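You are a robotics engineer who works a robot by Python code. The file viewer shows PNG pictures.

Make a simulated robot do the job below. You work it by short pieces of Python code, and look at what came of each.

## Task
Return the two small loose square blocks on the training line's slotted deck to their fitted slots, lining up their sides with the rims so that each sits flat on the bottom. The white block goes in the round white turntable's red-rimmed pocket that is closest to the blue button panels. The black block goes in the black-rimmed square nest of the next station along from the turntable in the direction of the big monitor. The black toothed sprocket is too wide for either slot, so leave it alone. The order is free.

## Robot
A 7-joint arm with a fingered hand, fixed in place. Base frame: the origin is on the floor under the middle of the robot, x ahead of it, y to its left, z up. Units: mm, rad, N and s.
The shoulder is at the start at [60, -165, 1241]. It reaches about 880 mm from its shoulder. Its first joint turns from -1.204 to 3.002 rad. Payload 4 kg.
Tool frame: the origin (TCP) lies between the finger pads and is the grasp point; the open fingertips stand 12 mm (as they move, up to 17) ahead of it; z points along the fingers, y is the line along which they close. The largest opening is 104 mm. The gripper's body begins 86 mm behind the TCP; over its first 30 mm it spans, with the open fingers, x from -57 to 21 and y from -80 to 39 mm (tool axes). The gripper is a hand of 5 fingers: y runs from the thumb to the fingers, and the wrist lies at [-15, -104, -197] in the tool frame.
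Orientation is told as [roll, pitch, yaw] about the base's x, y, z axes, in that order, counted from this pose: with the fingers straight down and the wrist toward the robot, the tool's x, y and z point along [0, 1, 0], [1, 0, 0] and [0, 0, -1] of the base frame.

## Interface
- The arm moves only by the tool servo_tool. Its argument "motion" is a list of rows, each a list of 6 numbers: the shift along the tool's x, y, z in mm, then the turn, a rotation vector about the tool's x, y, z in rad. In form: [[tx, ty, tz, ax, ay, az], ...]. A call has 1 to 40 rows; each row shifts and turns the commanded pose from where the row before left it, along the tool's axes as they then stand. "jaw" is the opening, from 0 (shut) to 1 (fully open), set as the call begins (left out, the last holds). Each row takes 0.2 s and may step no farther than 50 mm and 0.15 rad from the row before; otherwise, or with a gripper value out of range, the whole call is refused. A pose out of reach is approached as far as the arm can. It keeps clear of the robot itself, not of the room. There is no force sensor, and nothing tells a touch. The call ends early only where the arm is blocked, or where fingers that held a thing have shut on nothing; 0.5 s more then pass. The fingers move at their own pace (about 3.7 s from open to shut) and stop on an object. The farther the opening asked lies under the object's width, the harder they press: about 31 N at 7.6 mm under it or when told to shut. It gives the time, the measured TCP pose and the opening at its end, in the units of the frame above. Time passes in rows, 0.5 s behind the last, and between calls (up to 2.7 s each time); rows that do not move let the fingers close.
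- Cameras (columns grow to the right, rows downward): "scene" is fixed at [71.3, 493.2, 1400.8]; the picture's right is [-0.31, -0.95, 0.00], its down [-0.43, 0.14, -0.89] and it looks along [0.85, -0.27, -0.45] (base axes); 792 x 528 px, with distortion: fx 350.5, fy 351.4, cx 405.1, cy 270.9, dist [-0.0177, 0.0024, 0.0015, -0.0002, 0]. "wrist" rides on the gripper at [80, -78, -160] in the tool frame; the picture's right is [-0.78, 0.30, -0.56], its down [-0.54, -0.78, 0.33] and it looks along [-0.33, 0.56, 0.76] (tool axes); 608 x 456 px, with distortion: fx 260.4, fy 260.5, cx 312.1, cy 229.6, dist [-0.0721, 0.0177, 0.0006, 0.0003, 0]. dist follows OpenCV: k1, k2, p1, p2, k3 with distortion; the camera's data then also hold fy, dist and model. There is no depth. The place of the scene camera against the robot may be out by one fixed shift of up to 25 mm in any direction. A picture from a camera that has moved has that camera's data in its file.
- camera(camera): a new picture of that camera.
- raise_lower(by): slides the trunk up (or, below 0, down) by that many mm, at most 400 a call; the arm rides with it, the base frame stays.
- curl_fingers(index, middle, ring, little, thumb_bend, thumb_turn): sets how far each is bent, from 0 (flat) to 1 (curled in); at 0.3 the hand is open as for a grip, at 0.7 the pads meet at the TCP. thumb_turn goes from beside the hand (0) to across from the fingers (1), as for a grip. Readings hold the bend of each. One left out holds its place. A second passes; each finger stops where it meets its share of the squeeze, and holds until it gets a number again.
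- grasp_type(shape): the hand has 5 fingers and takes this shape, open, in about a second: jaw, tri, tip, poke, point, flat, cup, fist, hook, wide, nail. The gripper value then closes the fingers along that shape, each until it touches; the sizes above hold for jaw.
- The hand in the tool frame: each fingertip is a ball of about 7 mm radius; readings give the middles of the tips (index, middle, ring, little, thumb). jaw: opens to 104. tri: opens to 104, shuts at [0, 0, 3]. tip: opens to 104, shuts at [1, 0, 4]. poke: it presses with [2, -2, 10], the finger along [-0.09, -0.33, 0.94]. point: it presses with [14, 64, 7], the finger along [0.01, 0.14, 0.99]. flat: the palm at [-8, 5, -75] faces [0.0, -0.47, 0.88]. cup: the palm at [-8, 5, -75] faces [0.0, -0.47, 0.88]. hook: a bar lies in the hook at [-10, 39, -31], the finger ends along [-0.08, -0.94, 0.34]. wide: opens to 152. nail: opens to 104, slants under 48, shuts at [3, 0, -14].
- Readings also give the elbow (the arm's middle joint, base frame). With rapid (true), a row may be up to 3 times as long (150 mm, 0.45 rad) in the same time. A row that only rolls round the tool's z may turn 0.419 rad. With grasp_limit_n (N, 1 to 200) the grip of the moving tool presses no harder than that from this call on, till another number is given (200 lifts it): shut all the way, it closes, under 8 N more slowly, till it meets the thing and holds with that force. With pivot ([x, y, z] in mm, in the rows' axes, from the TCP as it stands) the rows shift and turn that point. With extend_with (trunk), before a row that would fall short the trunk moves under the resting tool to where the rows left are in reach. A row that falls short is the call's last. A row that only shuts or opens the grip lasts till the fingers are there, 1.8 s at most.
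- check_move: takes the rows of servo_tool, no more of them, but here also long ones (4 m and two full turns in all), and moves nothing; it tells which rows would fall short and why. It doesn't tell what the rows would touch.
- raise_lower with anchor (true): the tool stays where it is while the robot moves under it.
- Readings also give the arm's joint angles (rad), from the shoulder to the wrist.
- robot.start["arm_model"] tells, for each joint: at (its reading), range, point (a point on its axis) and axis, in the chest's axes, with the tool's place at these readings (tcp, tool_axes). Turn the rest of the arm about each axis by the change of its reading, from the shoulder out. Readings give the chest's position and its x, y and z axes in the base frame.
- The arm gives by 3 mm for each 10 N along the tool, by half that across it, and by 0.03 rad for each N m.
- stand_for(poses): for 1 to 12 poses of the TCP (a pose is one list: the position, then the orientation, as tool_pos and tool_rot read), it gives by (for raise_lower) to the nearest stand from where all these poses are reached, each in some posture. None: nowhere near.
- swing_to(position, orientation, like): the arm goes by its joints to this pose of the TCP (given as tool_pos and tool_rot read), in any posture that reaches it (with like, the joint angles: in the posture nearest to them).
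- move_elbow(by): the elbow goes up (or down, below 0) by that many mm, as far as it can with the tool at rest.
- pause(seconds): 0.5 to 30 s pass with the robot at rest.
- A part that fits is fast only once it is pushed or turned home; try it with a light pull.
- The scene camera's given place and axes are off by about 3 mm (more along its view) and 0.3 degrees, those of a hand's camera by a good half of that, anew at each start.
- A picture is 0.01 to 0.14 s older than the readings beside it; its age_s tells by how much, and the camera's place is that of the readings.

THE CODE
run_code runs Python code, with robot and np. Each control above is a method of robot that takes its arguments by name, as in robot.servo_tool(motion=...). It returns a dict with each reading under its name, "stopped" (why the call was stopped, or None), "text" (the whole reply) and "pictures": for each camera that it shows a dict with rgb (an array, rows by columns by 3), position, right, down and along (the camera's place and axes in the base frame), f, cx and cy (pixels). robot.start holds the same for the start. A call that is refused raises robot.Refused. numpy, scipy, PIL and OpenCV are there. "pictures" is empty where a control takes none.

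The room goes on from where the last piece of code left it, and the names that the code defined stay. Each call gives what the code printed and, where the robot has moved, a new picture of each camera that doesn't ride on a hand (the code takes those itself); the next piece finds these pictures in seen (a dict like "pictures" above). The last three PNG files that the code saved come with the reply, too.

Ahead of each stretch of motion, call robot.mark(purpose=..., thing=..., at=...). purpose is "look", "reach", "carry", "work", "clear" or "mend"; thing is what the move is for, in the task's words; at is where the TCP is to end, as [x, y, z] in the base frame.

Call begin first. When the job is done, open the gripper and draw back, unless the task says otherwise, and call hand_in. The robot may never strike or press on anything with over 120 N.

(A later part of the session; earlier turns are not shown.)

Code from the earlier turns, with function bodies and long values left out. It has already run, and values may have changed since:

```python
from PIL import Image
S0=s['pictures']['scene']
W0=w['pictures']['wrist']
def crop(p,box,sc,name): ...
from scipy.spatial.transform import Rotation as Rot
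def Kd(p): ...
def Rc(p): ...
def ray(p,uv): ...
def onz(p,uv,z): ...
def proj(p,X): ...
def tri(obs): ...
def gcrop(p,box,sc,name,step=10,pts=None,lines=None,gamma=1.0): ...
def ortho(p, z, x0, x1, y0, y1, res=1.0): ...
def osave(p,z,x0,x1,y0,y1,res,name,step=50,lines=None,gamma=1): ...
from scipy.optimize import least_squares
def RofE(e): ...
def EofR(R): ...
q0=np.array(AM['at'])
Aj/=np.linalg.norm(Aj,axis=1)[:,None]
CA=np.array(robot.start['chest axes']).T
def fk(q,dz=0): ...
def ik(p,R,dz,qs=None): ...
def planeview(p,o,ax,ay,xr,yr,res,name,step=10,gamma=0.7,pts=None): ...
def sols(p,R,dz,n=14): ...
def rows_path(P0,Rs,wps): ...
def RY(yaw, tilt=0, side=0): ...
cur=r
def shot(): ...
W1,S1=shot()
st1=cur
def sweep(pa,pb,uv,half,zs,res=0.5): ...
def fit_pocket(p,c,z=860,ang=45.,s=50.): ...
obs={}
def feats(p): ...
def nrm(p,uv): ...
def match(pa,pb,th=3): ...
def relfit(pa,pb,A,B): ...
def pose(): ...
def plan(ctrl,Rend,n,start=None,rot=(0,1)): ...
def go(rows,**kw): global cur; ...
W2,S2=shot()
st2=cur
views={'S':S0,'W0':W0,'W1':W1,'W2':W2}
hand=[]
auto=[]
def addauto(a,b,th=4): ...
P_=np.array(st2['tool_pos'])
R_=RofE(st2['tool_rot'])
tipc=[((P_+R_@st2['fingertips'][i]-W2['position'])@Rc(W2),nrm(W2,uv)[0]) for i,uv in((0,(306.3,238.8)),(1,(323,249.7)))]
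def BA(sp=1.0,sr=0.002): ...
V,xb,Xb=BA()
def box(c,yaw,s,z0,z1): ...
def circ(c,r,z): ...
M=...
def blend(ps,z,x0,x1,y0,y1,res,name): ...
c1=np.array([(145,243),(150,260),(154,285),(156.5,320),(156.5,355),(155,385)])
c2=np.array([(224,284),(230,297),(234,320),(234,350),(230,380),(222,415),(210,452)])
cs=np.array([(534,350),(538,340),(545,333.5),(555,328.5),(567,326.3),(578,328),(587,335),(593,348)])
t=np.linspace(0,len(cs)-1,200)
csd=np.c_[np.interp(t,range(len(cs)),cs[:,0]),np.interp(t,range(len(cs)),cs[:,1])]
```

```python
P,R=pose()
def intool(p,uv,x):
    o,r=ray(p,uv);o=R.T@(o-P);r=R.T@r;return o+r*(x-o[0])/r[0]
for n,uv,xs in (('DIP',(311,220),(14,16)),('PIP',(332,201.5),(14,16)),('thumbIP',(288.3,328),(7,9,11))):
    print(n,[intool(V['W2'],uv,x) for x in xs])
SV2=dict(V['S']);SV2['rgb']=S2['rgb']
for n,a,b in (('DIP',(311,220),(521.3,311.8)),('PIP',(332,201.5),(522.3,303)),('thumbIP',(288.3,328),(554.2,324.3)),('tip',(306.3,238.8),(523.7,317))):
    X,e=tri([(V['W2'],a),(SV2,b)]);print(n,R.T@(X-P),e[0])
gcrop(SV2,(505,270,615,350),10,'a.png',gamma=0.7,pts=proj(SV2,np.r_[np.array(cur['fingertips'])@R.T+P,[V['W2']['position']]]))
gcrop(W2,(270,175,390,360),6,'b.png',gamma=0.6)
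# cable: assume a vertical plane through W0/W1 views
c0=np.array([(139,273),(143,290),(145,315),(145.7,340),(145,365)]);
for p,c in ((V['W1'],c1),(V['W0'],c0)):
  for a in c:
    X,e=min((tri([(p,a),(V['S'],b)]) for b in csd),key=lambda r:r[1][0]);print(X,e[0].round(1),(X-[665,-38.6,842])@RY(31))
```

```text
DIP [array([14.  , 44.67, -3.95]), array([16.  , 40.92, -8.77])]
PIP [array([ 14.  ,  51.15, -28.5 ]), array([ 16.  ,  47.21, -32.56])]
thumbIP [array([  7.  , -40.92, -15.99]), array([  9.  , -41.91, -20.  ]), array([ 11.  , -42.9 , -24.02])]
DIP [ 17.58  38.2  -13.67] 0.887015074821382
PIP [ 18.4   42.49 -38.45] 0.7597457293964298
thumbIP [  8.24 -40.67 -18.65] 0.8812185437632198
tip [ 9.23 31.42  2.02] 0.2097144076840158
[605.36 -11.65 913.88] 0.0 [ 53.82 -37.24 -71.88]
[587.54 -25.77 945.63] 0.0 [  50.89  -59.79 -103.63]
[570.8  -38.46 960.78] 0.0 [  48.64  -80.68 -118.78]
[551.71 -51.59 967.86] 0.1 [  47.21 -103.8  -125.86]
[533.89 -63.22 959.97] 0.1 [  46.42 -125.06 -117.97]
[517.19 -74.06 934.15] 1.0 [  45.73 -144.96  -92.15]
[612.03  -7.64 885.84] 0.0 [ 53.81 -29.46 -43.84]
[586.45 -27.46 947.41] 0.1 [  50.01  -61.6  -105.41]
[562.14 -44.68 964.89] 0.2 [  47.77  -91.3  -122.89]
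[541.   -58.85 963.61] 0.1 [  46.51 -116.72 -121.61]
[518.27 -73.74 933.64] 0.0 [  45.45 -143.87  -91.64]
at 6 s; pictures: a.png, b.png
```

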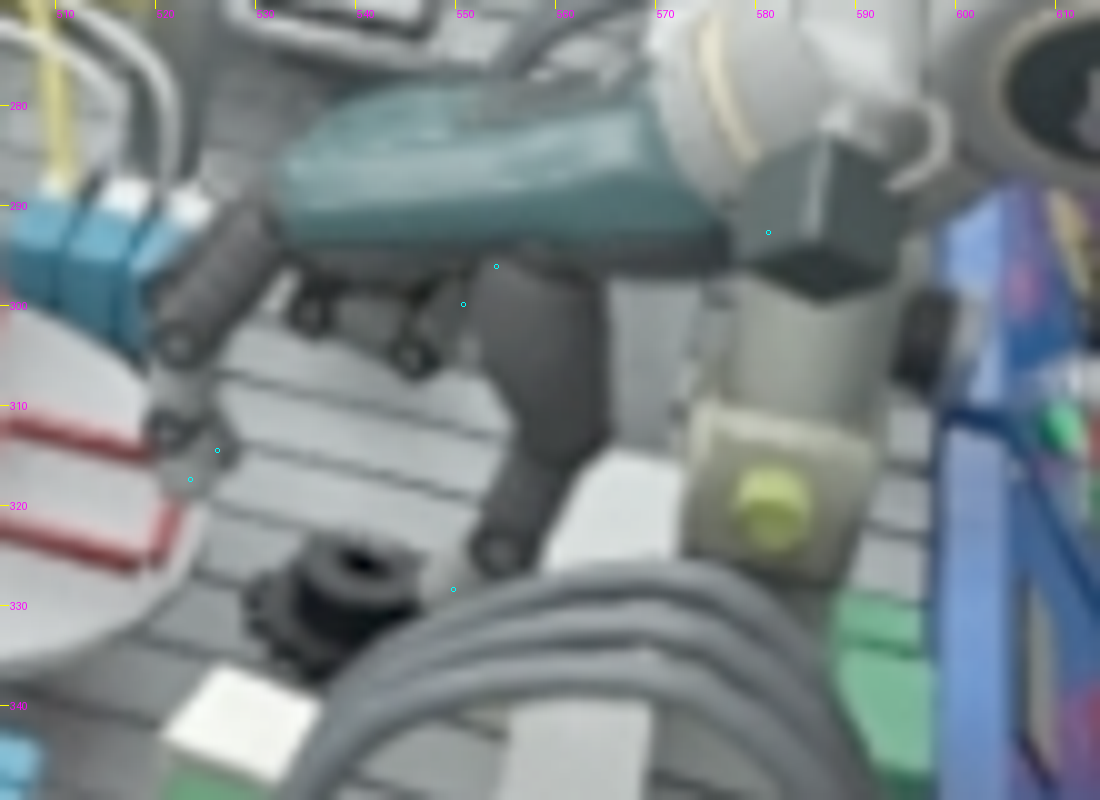

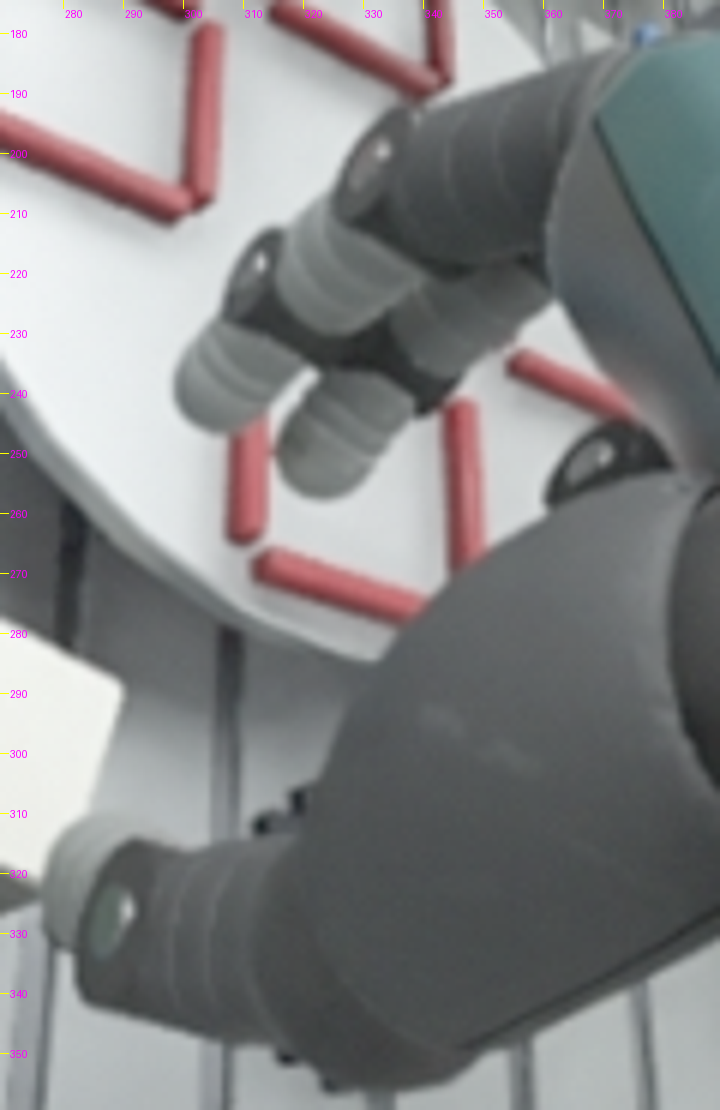

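```python
def j6(q,dz):
    R_=np.eye(3)
    for i in range(5): R_=R_@Rot.from_rotvec(Aj[i]*(q[i]-q0[i])).as_matrix()
    return CA@R_@Aj[5]
q=np.array(cur['joint angles']);a,B_,jp=fk(q,-140);off=P-a;ax=j6(q,-140);print(off,jp[5]+off,ax)
print([(L,proj(SV2,jp[5]+off+ax*L)[0]) for L in (30,40,50,60)])
CAB=np.array([[622,-3,852],[612,-7.6,886],[605.4,-11.7,914],[587,-26,946],[570.8,-38.5,961],[551.7,-51.6,967.5],[534,-63,960],[517.5,-74,934]])
t=np.linspace(0,7,80);CAB=np.stack([np.interp(t,range(8),CAB[:,i]) for i in range(3)],1);CAB=np.concatenate([CAB+k*np.array([-9.2,9.2,0]) for k in range(3)])
WB=np.array([665,-38.6,834.])
def seg(a,b,n=20): return np.linspace(a,b,n)
def handpts(w):
    h=w/2+7.3;s=(50-w)
    F=[np.r_[seg([x,h,4],[x,h+6.6+.09*s,-12.5]),seg([x,h+6.6+.09*s,-12.5],[x,h+10.9+.22*s,-37])] for x in(8.6,-8.6)]
    T=np.r_[seg([0,-h-.5,3],[0,-h-8.8-.12*s,-18.5]),seg([0,-h-8.8-.12*s,-18.5],[0,-h-10-.28*s,-48])]
    return np.concatenate(F),T
def clear(p,Rr,w):
    F,T=handpts(w);F=F@Rr.T+p;T=T@Rr.T+p
    dd=np.hypot(np.maximum(np.hypot(F[:,0]-803.5,F[:,1]-10)-105.5,0),np.maximum(abs(F[:,2]-857)-4,0)).min()-7.5
    du=np.hypot(np.maximum((T[:,0]+T[:,1])*.7071-384.8,0),np.maximum(T[:,2]-862,0)).min()-9
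    bx=lambda Q:np.linalg.norm(np.maximum(abs((Q-WB)@RY(31))-[19,19,14],0),axis=1).min()
    cam=np.array([80,-78,-160])+np.array([12.5*(i*np.array([-.78,.3,-.56])+j*np.array([-.54,-.78,.33]))-k*np.array([-.33,.56,.76]) for i in np.linspace(-1,1,5) for j in np.linspace(-1,1,5) for k in(0,12,25)])
    cc=np.linalg.norm((cam@Rr.T+p)[:,None]-CAB,axis=2).min()-6
    qq,_=ik(p-off,Rr,-140,q);c=fk(qq,-140)[2][5]+off;a=j6(qq,-140);D=CAB-c;al=D@a;rad=np.linalg.norm(D-al[:,None]*a,axis=1)
    wc=np.hypot(np.maximum(abs(al)-48,0),np.maximum(rad-39,0)).min()-6
    return 'disc %.1f duct %.1f fing-block %.1f thumb-block %.1f cam %.1f wrist %.1f tipz %.1f thz %.1f q7 %.2f'%(dd,du,bx(F)-7.2,bx(T)-7.8,cc,wc,F[0,2],T[0,2],qq[6])
for tau in (4,7,10):
  for w in (44,48):
    Rr=RY(31,tau)
    for ty,tz in ((27.5,848),(26.5,844),(25,841)):
        tip=WB*[1,1,0]+RY(31)@[3,ty,-tz];p=tip-Rr@[0,w/2+7.3,4]
        print(tau,w,ty,tz,p,clear(p,Rr,w))
```

```text
[ 2.79 -1.93 -3.71] [ 552.7  -115.21 1103.45] [-0.73  0.62 -0.3 ]
[(30, array([616.73, 276.82])), (40, array([616.89, 280.27])), (50, array([617.05, 283.78])), (60, array([617.21, 287.37]))]
4 44 27.5 848 [661.73 -37.06 849.95] disc 0.8 duct 9.5 fing-block 1.3 thumb-block 4.7 cam 22.8 wrist 27.4 tipz 848.0 thz 844.9 q7 -2.73
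4 44 26.5 844 [660.88 -37.58 845.95] disc 0.8 duct 7.9 fing-block 0.3 thumb-block 5.7 cam 19.2 wrist 24.4 tipz 844.0 thz 840.9 q7 -2.73
4 44 25 841 [659.59 -38.35 842.95] disc 1.8 duct 6.1 fing-block -1.2 thumb-block 7.2 cam 16.6 wrist 22.4 tipz 841.0 thz 837.9 q7 -2.73
4 48 27.5 848 [660.02 -38.09 849.81] disc 1.1 duct 6.1 fing-block 1.3 thumb-block 8.7 cam 22.4 wrist 27.8 tipz 848.0 thz 844.6 q7 -2.73
4 48 26.5 844 [659.17 -38.61 845.81] disc 1.1 duct 4.6 fing-block 0.3 thumb-block 9.7 cam 18.8 wrist 24.8 tipz 844.0 thz 840.6 q7 -2.73
4 48 25 841 [657.88 -39.38 842.81] disc 2.3 duct 2.7 fing-block -1.2 thumb-block 11.2 cam 16.3 wrist 22.9 tipz 841.0 thz 837.6 q7 -2.73
7 44 27.5 848 [661.68 -37.09 848.4 ] disc 1.6 duct 8.0 fing-block 1.3 thumb-block 4.5 cam 16.4 wrist 23.3 tipz 848.0 thz 841.8 q7 -2.70
7 44 26.5 844 [660.82 -37.61 844.4 ] disc 1.7 duct 6.3 fing-block 0.3 thumb-block 5.5 cam 13.4 wrist 20.6 tipz 844.0 thz 837.8 q7 -2.70
7 44 25 841 [659.54 -38.38 841.4 ] disc 2.9 duct 4.3 fing-block -1.2 thumb-block 7.0 cam 11.0 wrist 18.7 tipz 841.0 thz 834.8 q7 -2.70
7 48 27.5 848 [659.98 -38.12 848.16] disc 1.9 duct 4.6 fing-block 1.3 thumb-block 8.5 cam 16.3 wrist 23.7 tipz 848.0 thz 841.3 q7 -2.70
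7 48 26.5 844 [659.12 -38.63 844.16] disc 2.1 duct 3.0 fing-block 0.3 thumb-block 9.5 cam 13.5 wrist 20.9 tipz 844.0 thz 837.3 q7 -2.70
7 48 25 841 [657.84 -39.4  841.16] disc 3.4 duct 1.1 fing-block -1.2 thumb-block 11.0 cam 11.0 wrist 19.0 tipz 841.0 thz 834.3 q7 -2.69
10 44 27.5 848 [661.7  -37.08 846.85] disc 2.4 duct 6.3 fing-block 1.3 thumb-block 4.1 cam 11.6 wrist 19.2 tipz 848.0 thz 838.7 q7 -2.67
10 44 26.5 844 [660.84 -37.6  842.85] disc 2.6 duct 4.4 fing-block 0.3 thumb-block 5.1 cam 8.8 wrist 16.6 tipz 844.0 thz 834.7 q7 -2.67
10 44 25 841 [659.56 -38.37 839.85] disc 4.0 duct 2.3 fing-block -1.2 thumb-block 6.6 cam 7.0 wrist 15.0 tipz 841.0 thz 831.7 q7 -2.67
10 48 27.5 848 [660.01 -38.1  846.5 ] disc 2.7 duct 3.1 fing-block 1.3 thumb-block 8.0 cam 11.9 wrist 19.4 tipz 848.0 thz 838.0 q7 -2.67
10 48 26.5 844 [659.15 -38.61 842.5 ] disc 3.0 duct 1.2 fing-block 0.3 thumb-block 9.0 cam 9.1 wrist 16.8 tipz 844.0 thz 834.0 q7 -2.67
10 48 25 841 [657.87 -39.39 839.5 ] disc 4.4 duct -0.8 fing-block -1.2 thumb-block 10.5 cam 7.3 wrist 15.2 tipz 841.0 thz 831.0 q7 -2.66
at 6 s; pictures: none, as the robot has not moved
```

```python
robot.mark(purpose='reach',thing='white block',at=[660,-38,842])
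rows,pts,Rs=plan([[661,-37.4,860]],RY(31,7),6)
go(rows,jaw=0.435)
W3,S3=shot(); st3=cur
def corr(p):
    q=dict(p);R_=Rc(p);q['position']=p['position']+R_@xb[:3];R_=R_@Rot.from_rotvec(xb[3:6]*1e-3).as_matrix();q.update(right=R_[:,0],down=R_[:,1],along=R_[:,2]);return q
def SV(s):
    q=dict(V['S']);q['rgb']=s['rgb'];return q
P,R=pose();print(clear(P,R,cur['opening']))
M=box((665,-38.6),31,38,820,848)+[circ((803.5,10),105.5,861),circ((803.5,10),105.5,853)]+box((755.5,-38.1),45,47,861,866)
c3=corr(W3)
gcrop(c3,(235,205,370,345),8,'a.png',lines=[proj(c3,L) for L in M],pts=proj(c3,np.array(cur['fingertips'])@R.T+P),gamma=0.8)
crop(W3,(0,0,608,456),2,'b.png')
gcrop(S3,(490,260,660,400),6,'c.png',gamma=0.7)
```

```text
rows 6 max step 13.1 mm 0.002 rad
time_s: 7.6
tool_pos: [661.4, -36.8, 864.5]
tool_rot: [-0.006, -0.121, 0.547]
opening: 44.1
shape: tri
bend: [0.53, 0.52, 0.95, 0.96, 0.53, 1.0]
fingertips: [[9.2, 30.7, 3.6], [-8.6, 30.3, 3.3], [-25.5, -6.8, -54.8], [-37.3, -8.0, -62.5], [0.1, -31.3, 2.3]]
joint angles: [1.321, 0.625, -1.356, 1.536, -2.08, 0.915, -2.71]
elbow: [336.9, -347.1, 1032.7]
joints allow a turn about the tool's z of: [2.618, -0.175]
trunk travel left (down, up): [-596.0, 314.0]
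chest position: [3.6, -2.1, 1102.0]
chest axes: [[1.0, 0.0, -0.0026], [0.0, 1.0, 0.0023], [0.0026, -0.0023, 1.0]]
disc 6.2 duct 13.9 fing-block 10.9 thumb-block 8.1 cam 30.4 wrist 36.2 tipz 864.0 thz 857.9 q7 -2.71
at 8 s; pictures: scene, a.png, b.png, c.png
```

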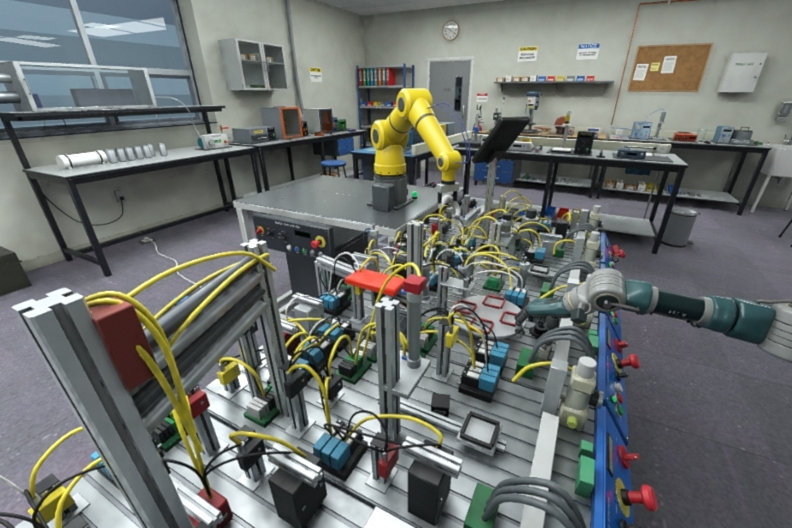

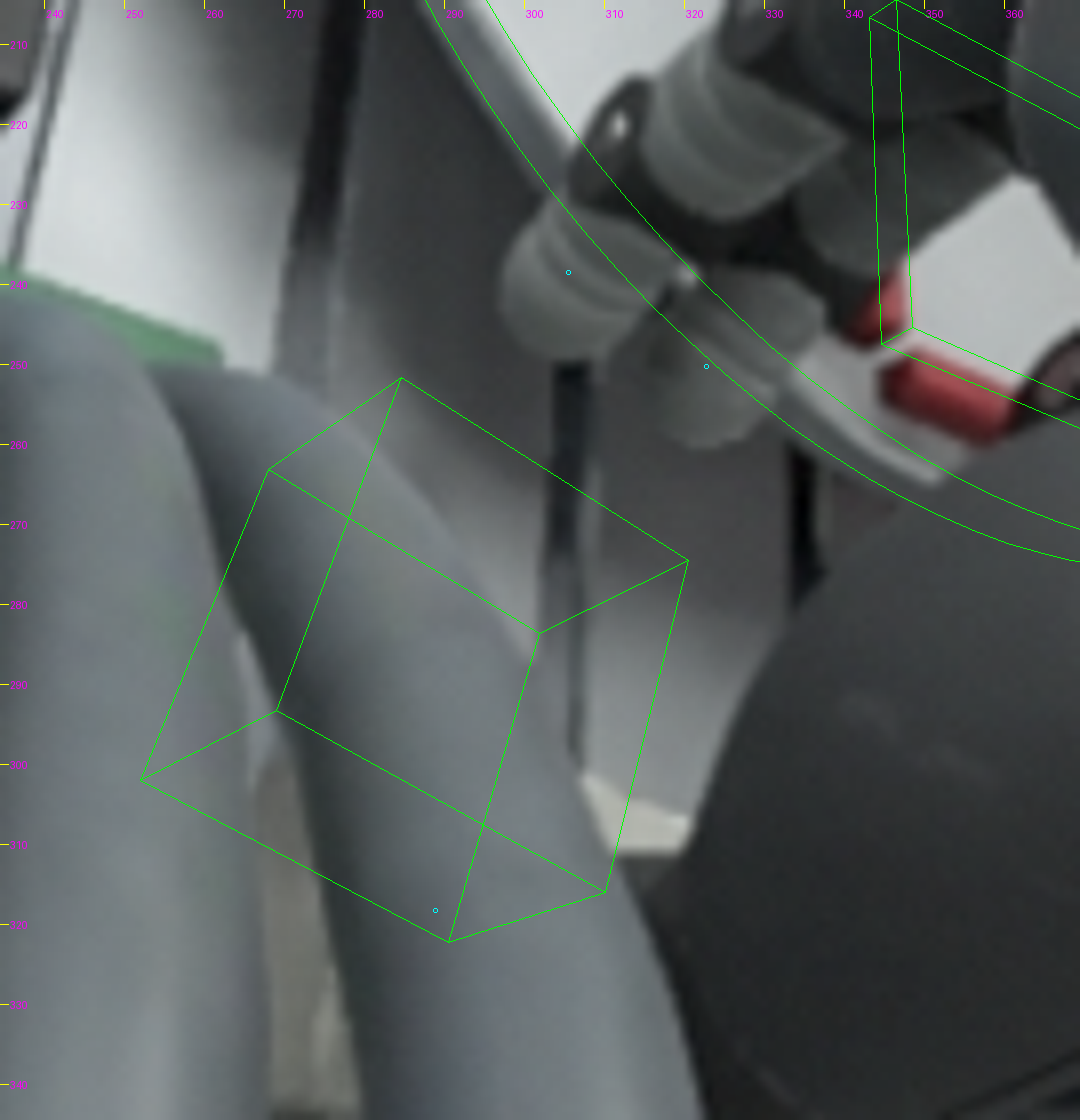

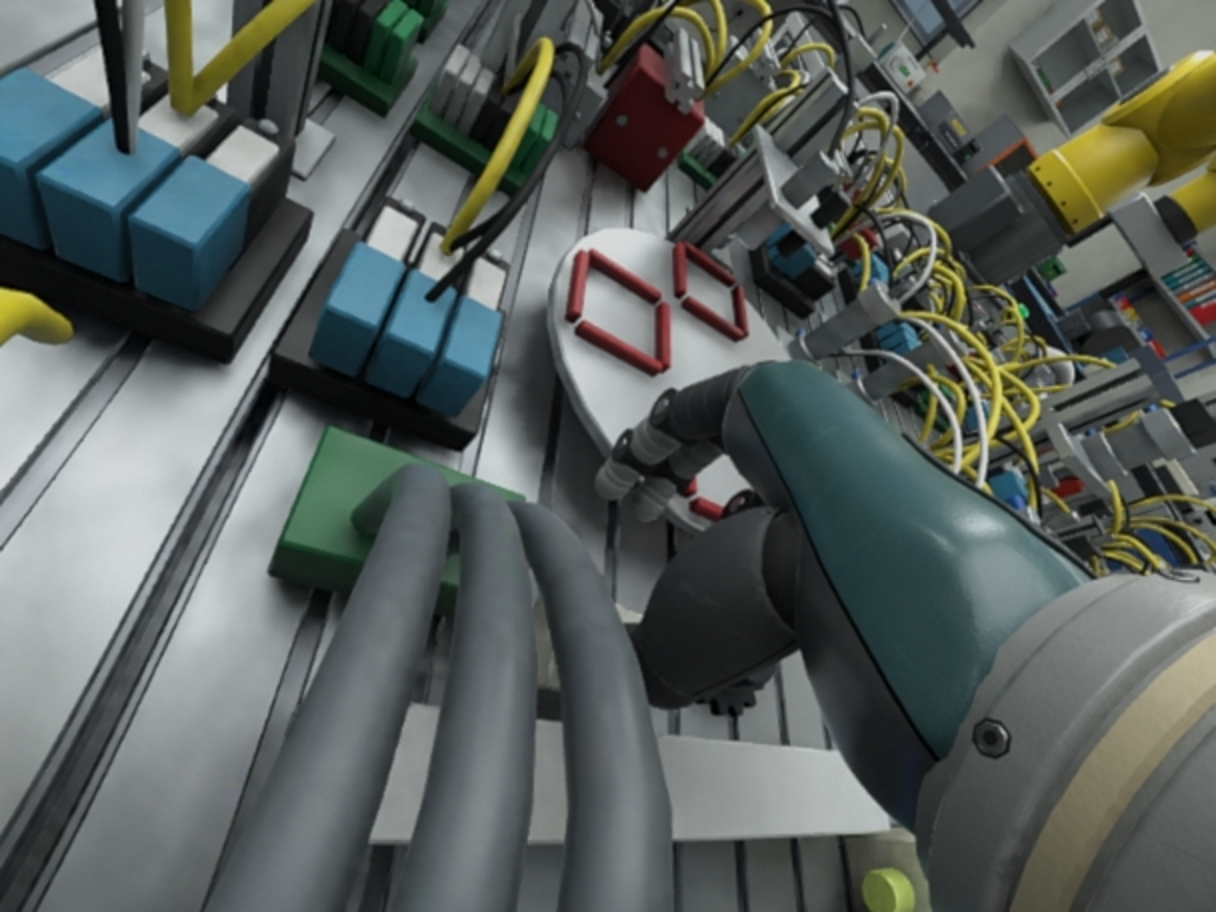

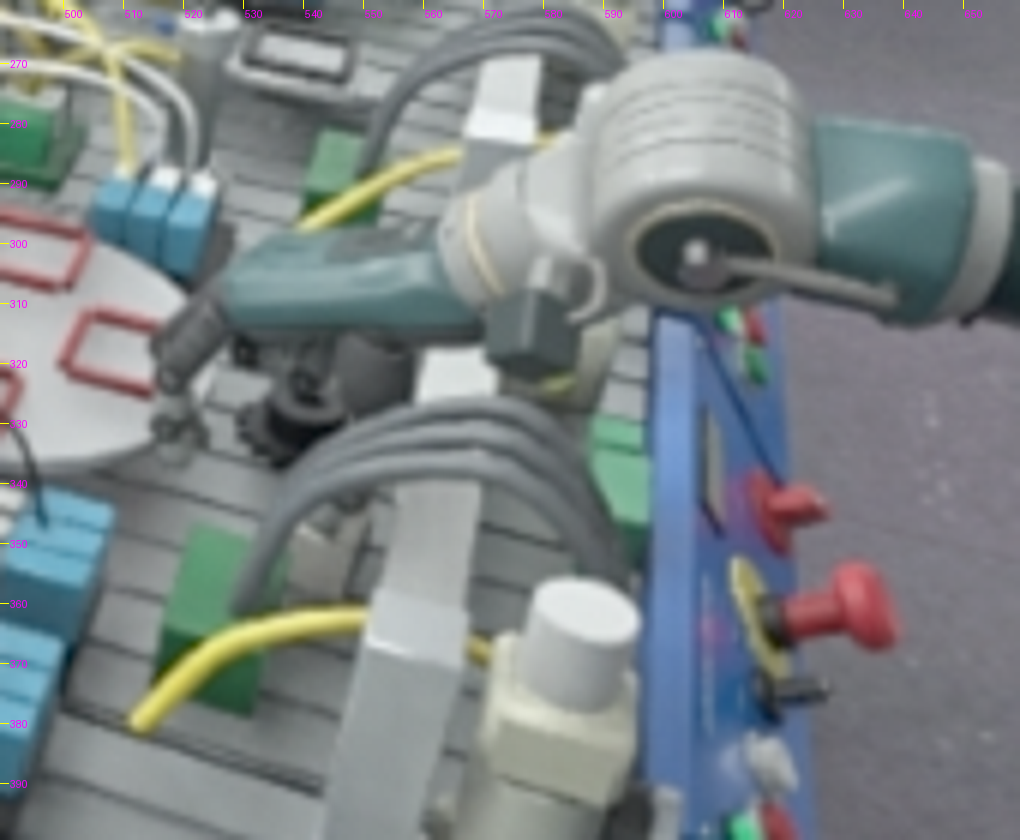

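```python
W3b,S3b=shot()
for uv in ((307,301),(320,307)): print(onz(c3,uv,848))
print(onz(c3,(268,344),848),onz(c3,(280,346),848),onz(c3,(268,300),848))
gcrop(W3b,(235,260,370,400),8,'a.png',gamma=0.7)
gcrop(S3b,(510,320,570,375),18,'b.png',gamma=0.7,lines=[proj(V['S'],L) for L in M[1:2]])
print(np.array(cur['fingertips'])@R.T+P)
```

```text
[663.7  -54.37 848.  ]
[671.35 -64.95 848.  ]
[617.77 -58.59 848.  ] [624.18 -65.1  848.  ] [635.34 -35.5  848.  ]
[[683.03 -12.88 864.58]
 [691.91 -28.31 864.93]
 [663.06 -65.26 918.23]
 [667.36 -76.41 925.8 ]
 [635.05 -52.74 858.44]]
at 8 s; pictures: a.png, b.png
```

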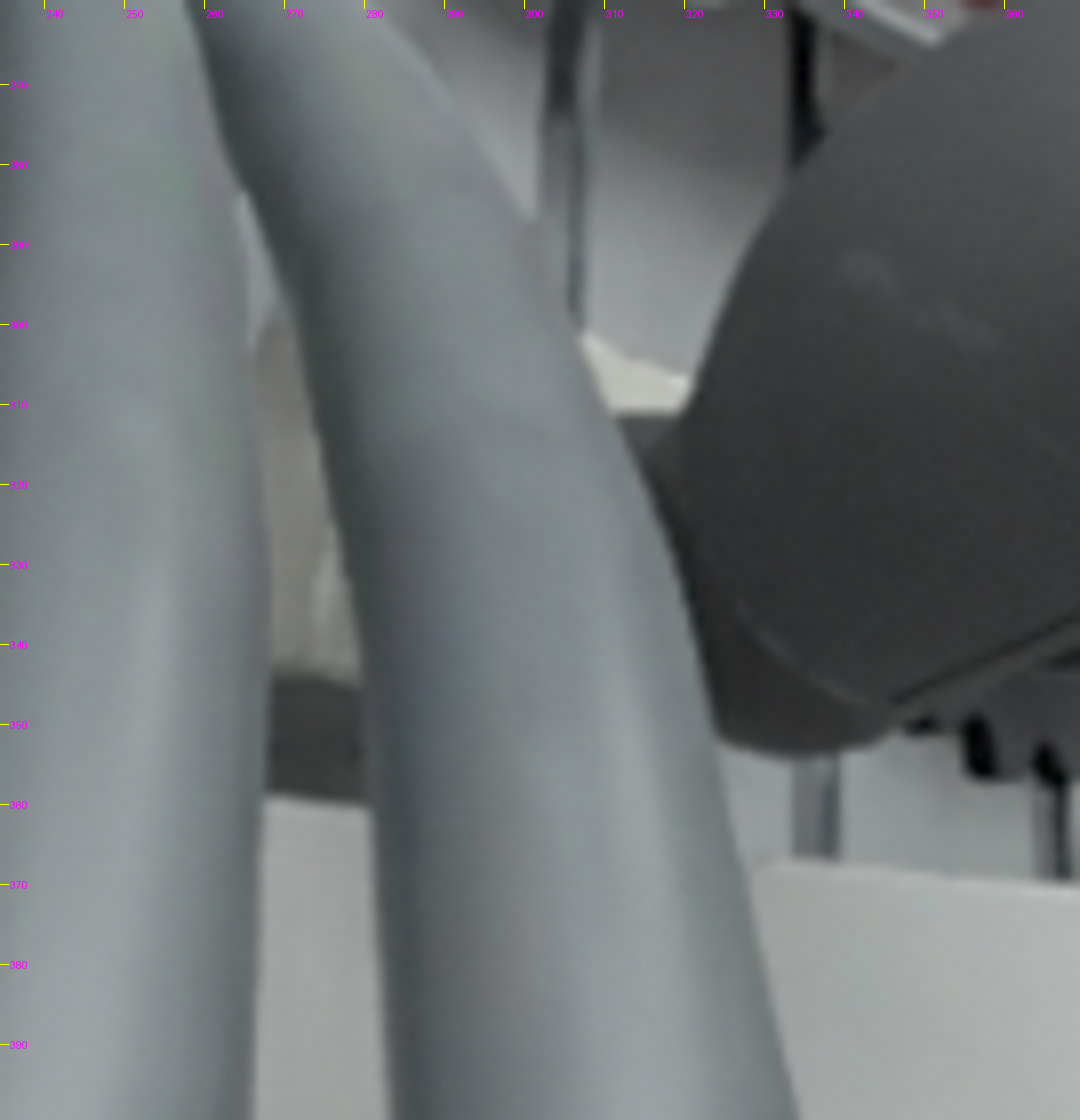

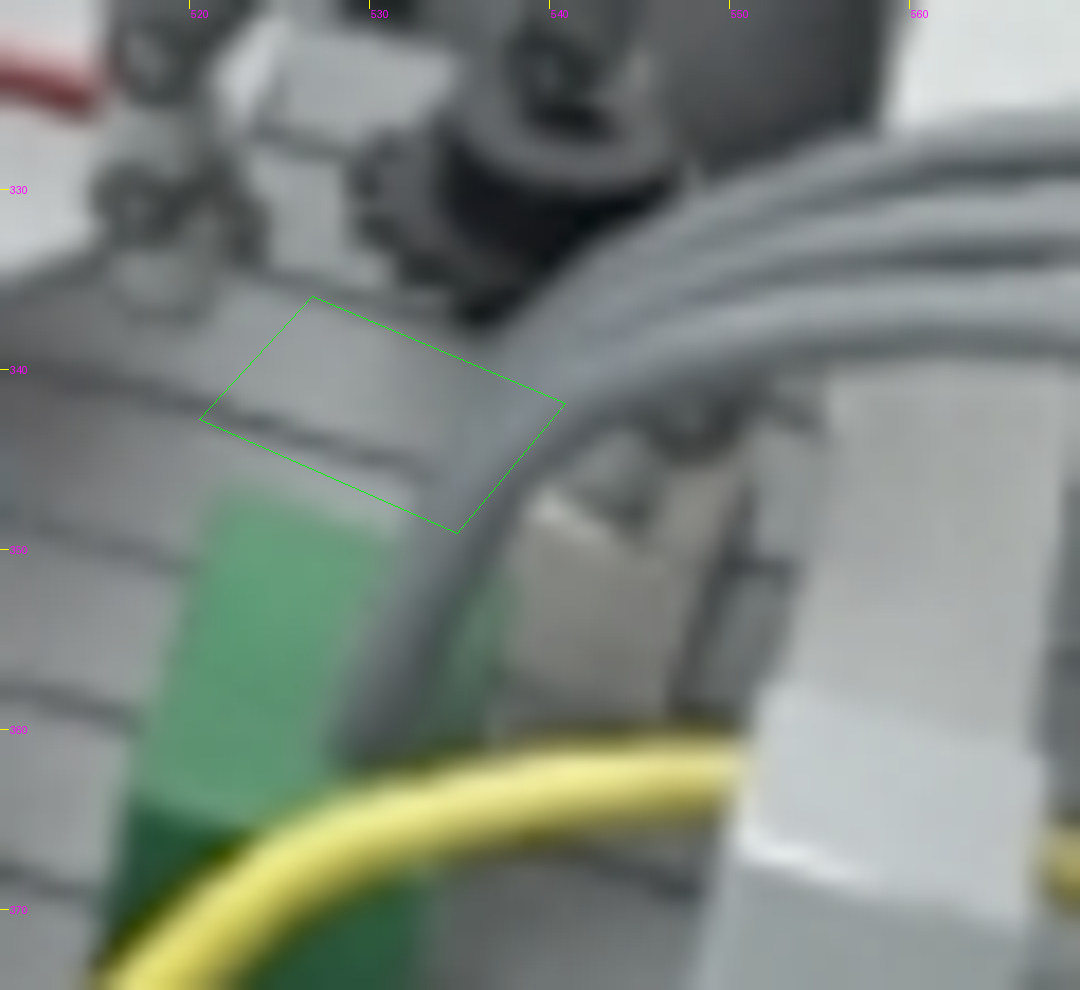

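```python
robot.mark(purpose='mend',thing='white block',at=[644,-58,912])
rows,pts,Rs=plan([[661,-37,900],[644,-58,916]],RY(31,7),7)
go(rows)
W4,S4=shot(); st4=cur
P,R=pose();c4=corr(W4)
gcrop(c4,(215,205,370,355),7,'a.png',lines=[proj(c4,L) for L in M[6:]],gamma=0.8)
osave(c4,848,590,710,-120,0,0.12,'b.png',step=10,lines=M[:2])
gcrop(S4,(510,320,570,375),18,'c.png',gamma=0.7,lines=[proj(V['S'],L) for L in M[1:2]])
```

```text
rows 7 max step 11.5 mm 0.001 rad
time_s: 9.3
tool_pos: [644.0, -58.0, 912.9]
tool_rot: [-0.001, -0.129, 0.545]
opening: 44.0
shape: tri
bend: [0.53, 0.52, 0.95, 0.96, 0.53, 1.0]
fingertips: [[9.2, 30.7, 3.6], [-8.6, 30.3, 3.3], [-25.5, -6.8, -54.8], [-37.3, -8.0, -62.5], [0.1, -31.3, 2.3]]
joint angles: [1.382, 0.71, -1.316, 1.639, -2.007, 0.988, -2.714]
elbow: [323.9, -371.0, 1055.4]
joints allow a turn about the tool's z of: [2.967, -0.175]
trunk travel left (down, up): [-596.0, 314.0]
chest position: [4.0, -2.3, 1101.9]
chest axes: [[1.0, 0.0, -0.003], [0.0, 1.0, 0.0024], [0.003, -0.0024, 1.0]]
at 9 s; pictures: scene, a.png, b.png, c.png
```

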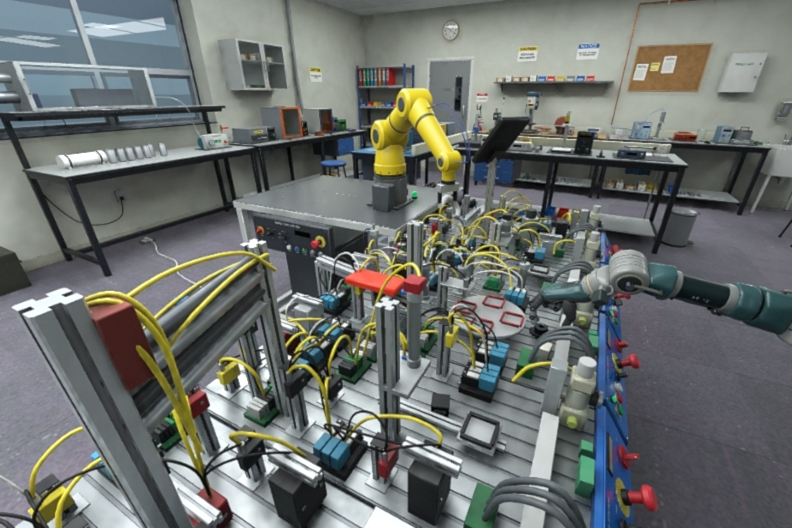

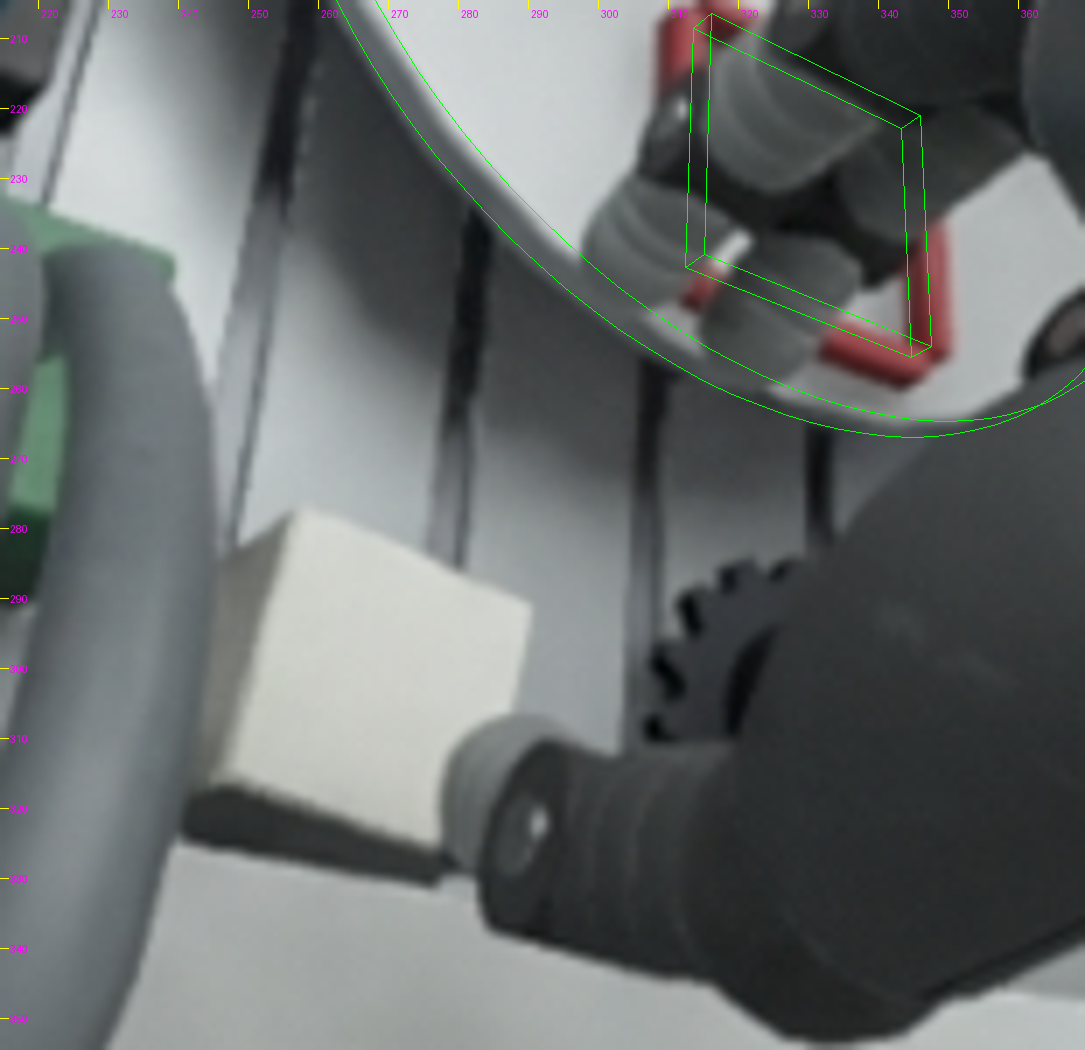

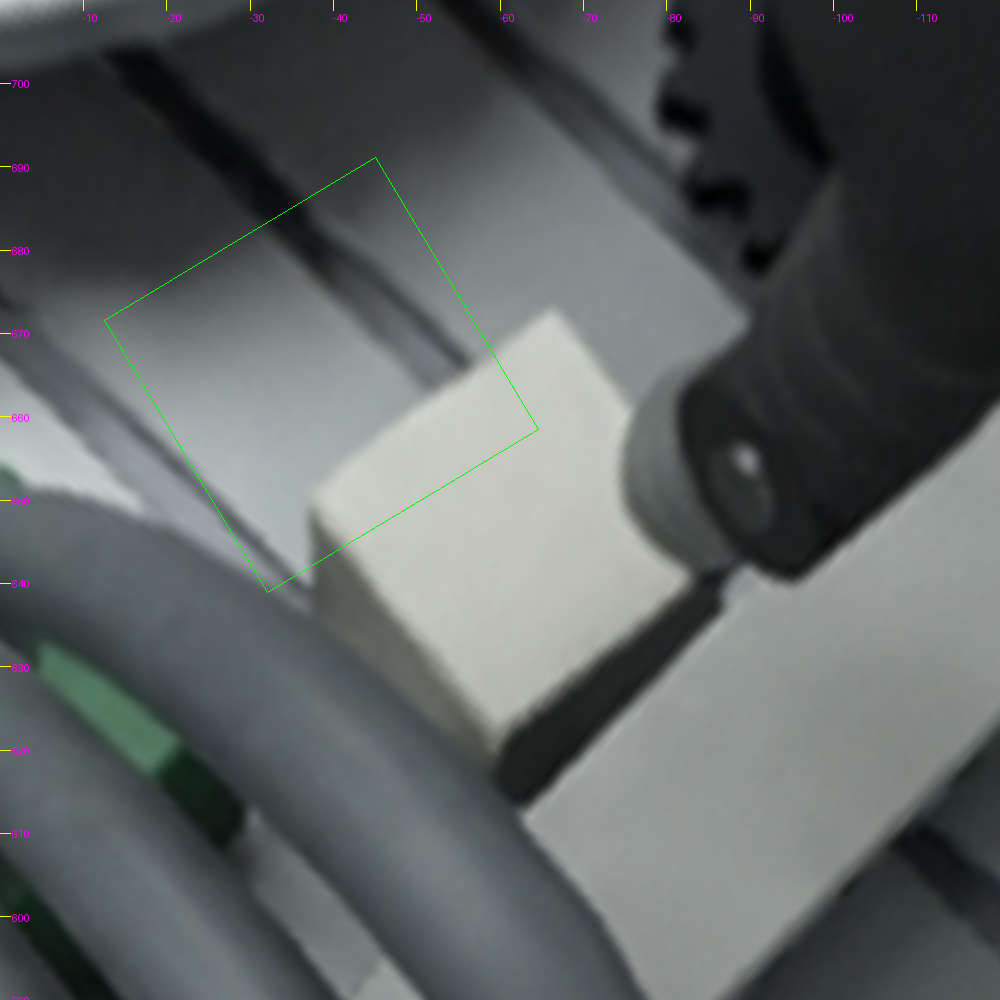

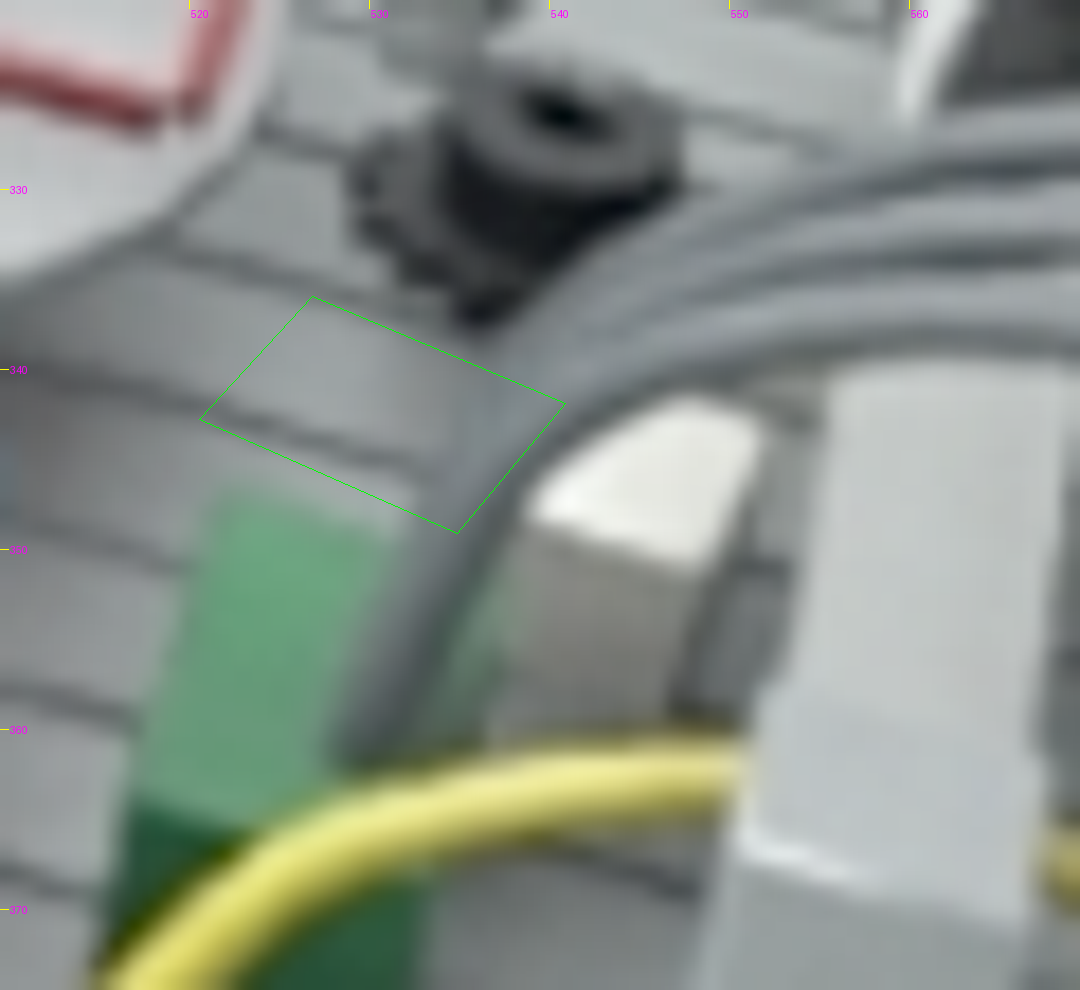

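```python
import inspect
BY=37.5
def clear(p,Rr,w):
    F,T=handpts(w);F=F@Rr.T+p;T=T@Rr.T+p
    dd=np.hypot(np.maximum(np.hypot(F[:,0]-803.5,F[:,1]-10)-105.5,0),np.maximum(abs(F[:,2]-857.5)-4,0)).min()-7.5
    du=np.hypot(np.maximum((T[:,0]+T[:,1])*.7071-385,0),np.maximum(T[:,2]-863,0)).min()-9
    bx=lambda Q:np.linalg.norm(np.maximum(abs((Q-WB)@RY(BY))-[19,19,14],0),axis=1).min()
    cam=np.array([80,-78,-160])+np.array([12.5*(i*np.array([-.78,.3,-.56])+j*np.array([-.54,-.78,.33]))-k*np.array([-.33,.56,.76]) for i in np.linspace(-1,1,5) for j in np.linspace(-1,1,5) for k in(0,12,25)])
    cc=np.linalg.norm((cam@Rr.T+p)[:,None]-CAB,axis=2).min()-6
    qq,_=ik(p-off,Rr,-140,q);c=fk(qq,-140)[2][5]+off;a=j6(qq,-140);D=CAB-c;al=D@a;rad=np.linalg.norm(D-al[:,None]*a,axis=1)
    wc=np.hypot(np.maximum(abs(al)-48,0),np.maximum(rad-39,0)).min()-6
    return 'disc %.1f duct %.1f fing-block %.1f thumb-block %.1f cam %.1f wrist %.1f tipz %.1f thz %.1f q7 %.2f'%(dd,du,bx(F)-7.2,bx(T)-7.8,cc,wc,F[0,2],T[0,2],qq[6])
B0=np.array([646.6,-62.8,835.]);dn=np.array([.7071,.7071,0])
for s in (20,23,26):
    WB=B0+s*dn
    for tau in (3,7):
        Rr=RY(BY,tau);p=WB+[0,0,4]-Rr@[0,0,3.5];print(s,tau,p,clear(p,Rr,45))
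Rr=RY(35,7)
for s in (0,24):
    WB=B0+s*dn;p=WB-5*dn+[0,0,22.5]-Rr@[0,-18.8,3];print('push',p,clear(p,Rr,22))
Mb=box(B0,BY,38,821,849)+[np.array([[600,544.5-600,863],[700,544.5-700,863]])]
gcrop(c4,(215,255,330,355),8,'a.png',lines=[proj(c4,L) for L in Mb],gamma=0.8)
gcrop(S4,(510,320,570,375),14,'c.png',gamma=0.7,lines=[proj(V['S'],L) for L in Mb])
```

```text
20 3 [660.6  -48.77 842.5 ] disc 3.6 duct -1.7 fing-block 3.6 thumb-block 3.5 cam 15.5 wrist 38.9 tipz 840.1 thz 837.9 q7 -2.95
20 7 [660.4  -48.92 842.47] disc 5.5 duct -3.8 fing-block 3.4 thumb-block 3.3 cam 12.1 wrist 37.4 tipz 842.1 thz 835.8 q7 -2.93
23 3 [662.72 -46.65 842.5 ] disc 0.9 duct 1.3 fing-block 3.6 thumb-block 3.5 cam 14.7 wrist 38.0 tipz 840.1 thz 837.9 q7 -2.96
23 7 [662.52 -46.8  842.47] disc 2.7 duct -0.9 fing-block 3.4 thumb-block 3.3 cam 11.2 wrist 36.3 tipz 842.1 thz 835.8 q7 -2.93
26 3 [664.84 -44.53 842.5 ] disc -1.8 duct 4.3 fing-block 3.6 thumb-block 3.5 cam 14.2 wrist 37.1 tipz 840.1 thz 837.9 q7 -2.96
26 7 [664.65 -44.68 842.47] disc -0.0 duct 2.1 fing-block 3.4 thumb-block 3.3 cam 10.1 wrist 35.2 tipz 842.1 thz 835.8 q7 -2.93
push [658.05 -55.84 862.77] disc 24.2 duct 6.5 fing-block 10.2 thumb-block 0.7 cam 31.4 wrist 51.6 tipz 861.0 thz 857.5 q7 -2.86
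push [675.02 -38.87 862.77] disc 3.3 duct 26.9 fing-block 10.2 thumb-block 0.7 cam 26.4 wrist 42.8 tipz 861.0 thz 857.5 q7 -2.88
at 9 s; pictures: a.png, c.png
```

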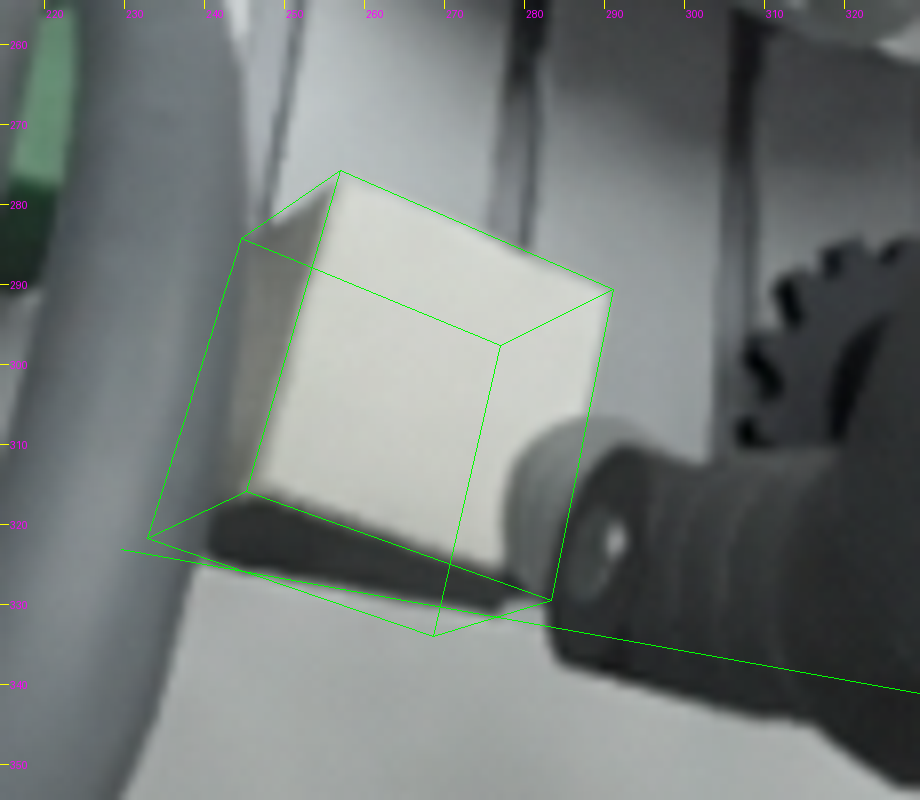

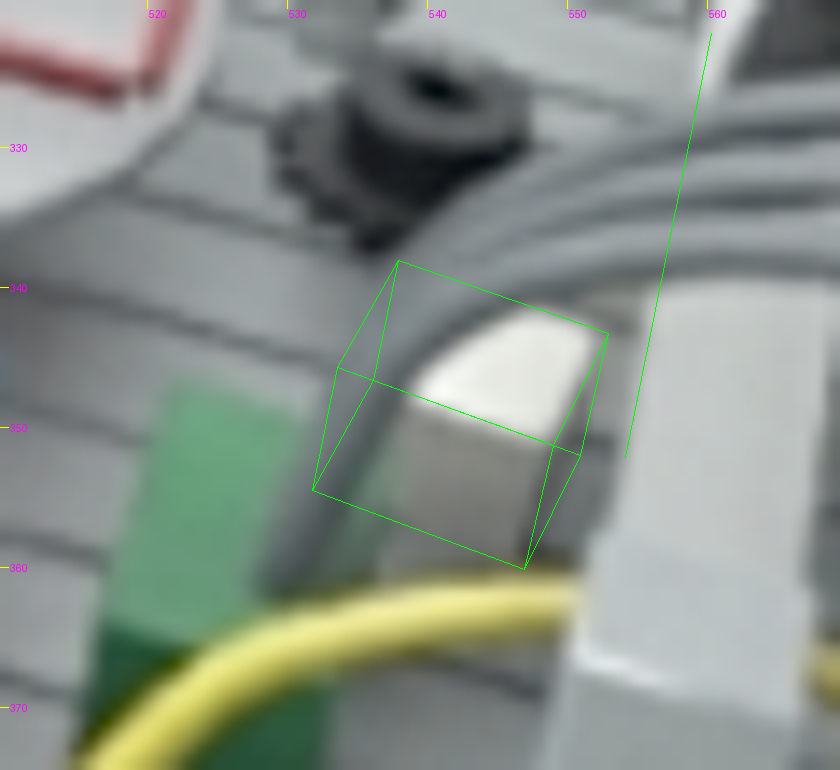

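```python
B1=B0+25*dn+9*np.array([-.7071,.7071,0]);WB=B1
for yw in (33,35,37.5):
    Rr=RY(yw,5);p=WB+[0,0,4.5]-Rr@[0,0,3.5];print(yw,p,clear(p,Rr,45))
Rr=RY(33,7);pa=B0-5*dn+[0,0,21]-Rr@[0,-18.8,3];pb=pa+B1-B0
print(pa,pb,clear(pb+[0,0,2],Rr,22))
EFF=(np.array([644,-58.1,912.5]),RY(31,7))
def mv(ctrl,Rend,n,rot=(0,1),**kw):
    global EFF
    rows,pts,Rs=plan(ctrl,Rend,n,start=EFF,rot=rot);r=go(rows,**kw);EFF=(pts[-1],Rend)
    P_,R_=pose();print('err',P_-EFF[0],Rot.from_matrix(R_@Rend.T).as_rotvec()*1e3);return r
robot.mark(purpose='mend',thing='white block',at=list(pb.round()))
mv([pa+[0,0,25],pa],Rr,7,jaw=0.215)
P,R=pose();print(np.array(cur['fingertips'])@R.T+P)
W5,S5=shot();c5=corr(W5)
gcrop(c5,(235,205,370,355),7,'a.png',lines=[proj(c5,L) for L in M[6:8]+Mb],gamma=0.8)
gcrop(S5,(510,315,570,375),14,'c.png',gamma=0.7)
```

```text
33 [657.66 -38.92 842.99] disc 3.8 duct 2.8 fing-block 2.8 thumb-block 3.3 cam 13.4 wrist 24.4 tipz 841.6 thz 837.4 q7 -2.77
35 [657.66 -38.93 842.99] disc 3.9 duct 2.6 fing-block 3.1 thumb-block 3.4 cam 12.2 wrist 27.2 tipz 841.6 thz 837.4 q7 -2.83
37.5 [657.67 -38.94 842.99] disc 4.0 duct 2.3 fing-block 3.5 thumb-block 3.4 cam 12.1 wrist 30.6 tipz 841.6 thz 837.4 q7 -2.91
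[658.41 -56.37 861.27] [669.72 -32.33 861.27] disc 6.1 duct 28.1 fing-block 10.3 thumb-block 1.2 cam 28.3 wrist 35.5 tipz 861.5 thz 858.0 q7 -2.78
rows 7 max step 10.1 mm 0.006 rad
time_s: 11.0
tool_pos: [659.8, -57.2, 862.2]
tool_rot: [0.0, -0.119, 0.577]
opening: 21.3
shape: tri
bend: [0.61, 0.61, 0.95, 0.96, 0.63, 1.0]
fingertips: [[9.0, 19.4, 4.1], [-9.3, 18.0, 3.9], [-25.5, -6.8, -54.8], [-36.8, -7.3, -62.0], [-0.3, -19.4, 3.3]]
joint angles: [1.312, 0.674, -1.346, 1.543, -2.012, 0.892, -2.798]
elbow: [333.4, -365.0, 1035.0]
joints allow a turn about the tool's z of: [2.793, 0.0]
trunk travel left (down, up): [-596.0, 314.0]
chest position: [3.6, -2.3, 1102.0]
chest axes: [[1.0, 0.0, -0.0026], [0.0, 1.0, 0.0024], [0.0026, -0.0024, 1.0]]
err [ 1.39 -0.83  0.93] [-1.73  2.66  1.04]
[[671.44 -38.88 860.43]
 [680.24 -54.99 860.46]
 [662.6  -85.8  915.81]
 [667.63 -96.01 922.89]
 [644.15 -67.75 856.62]]
at 11 s; pictures: scene, a.png, c.png
```

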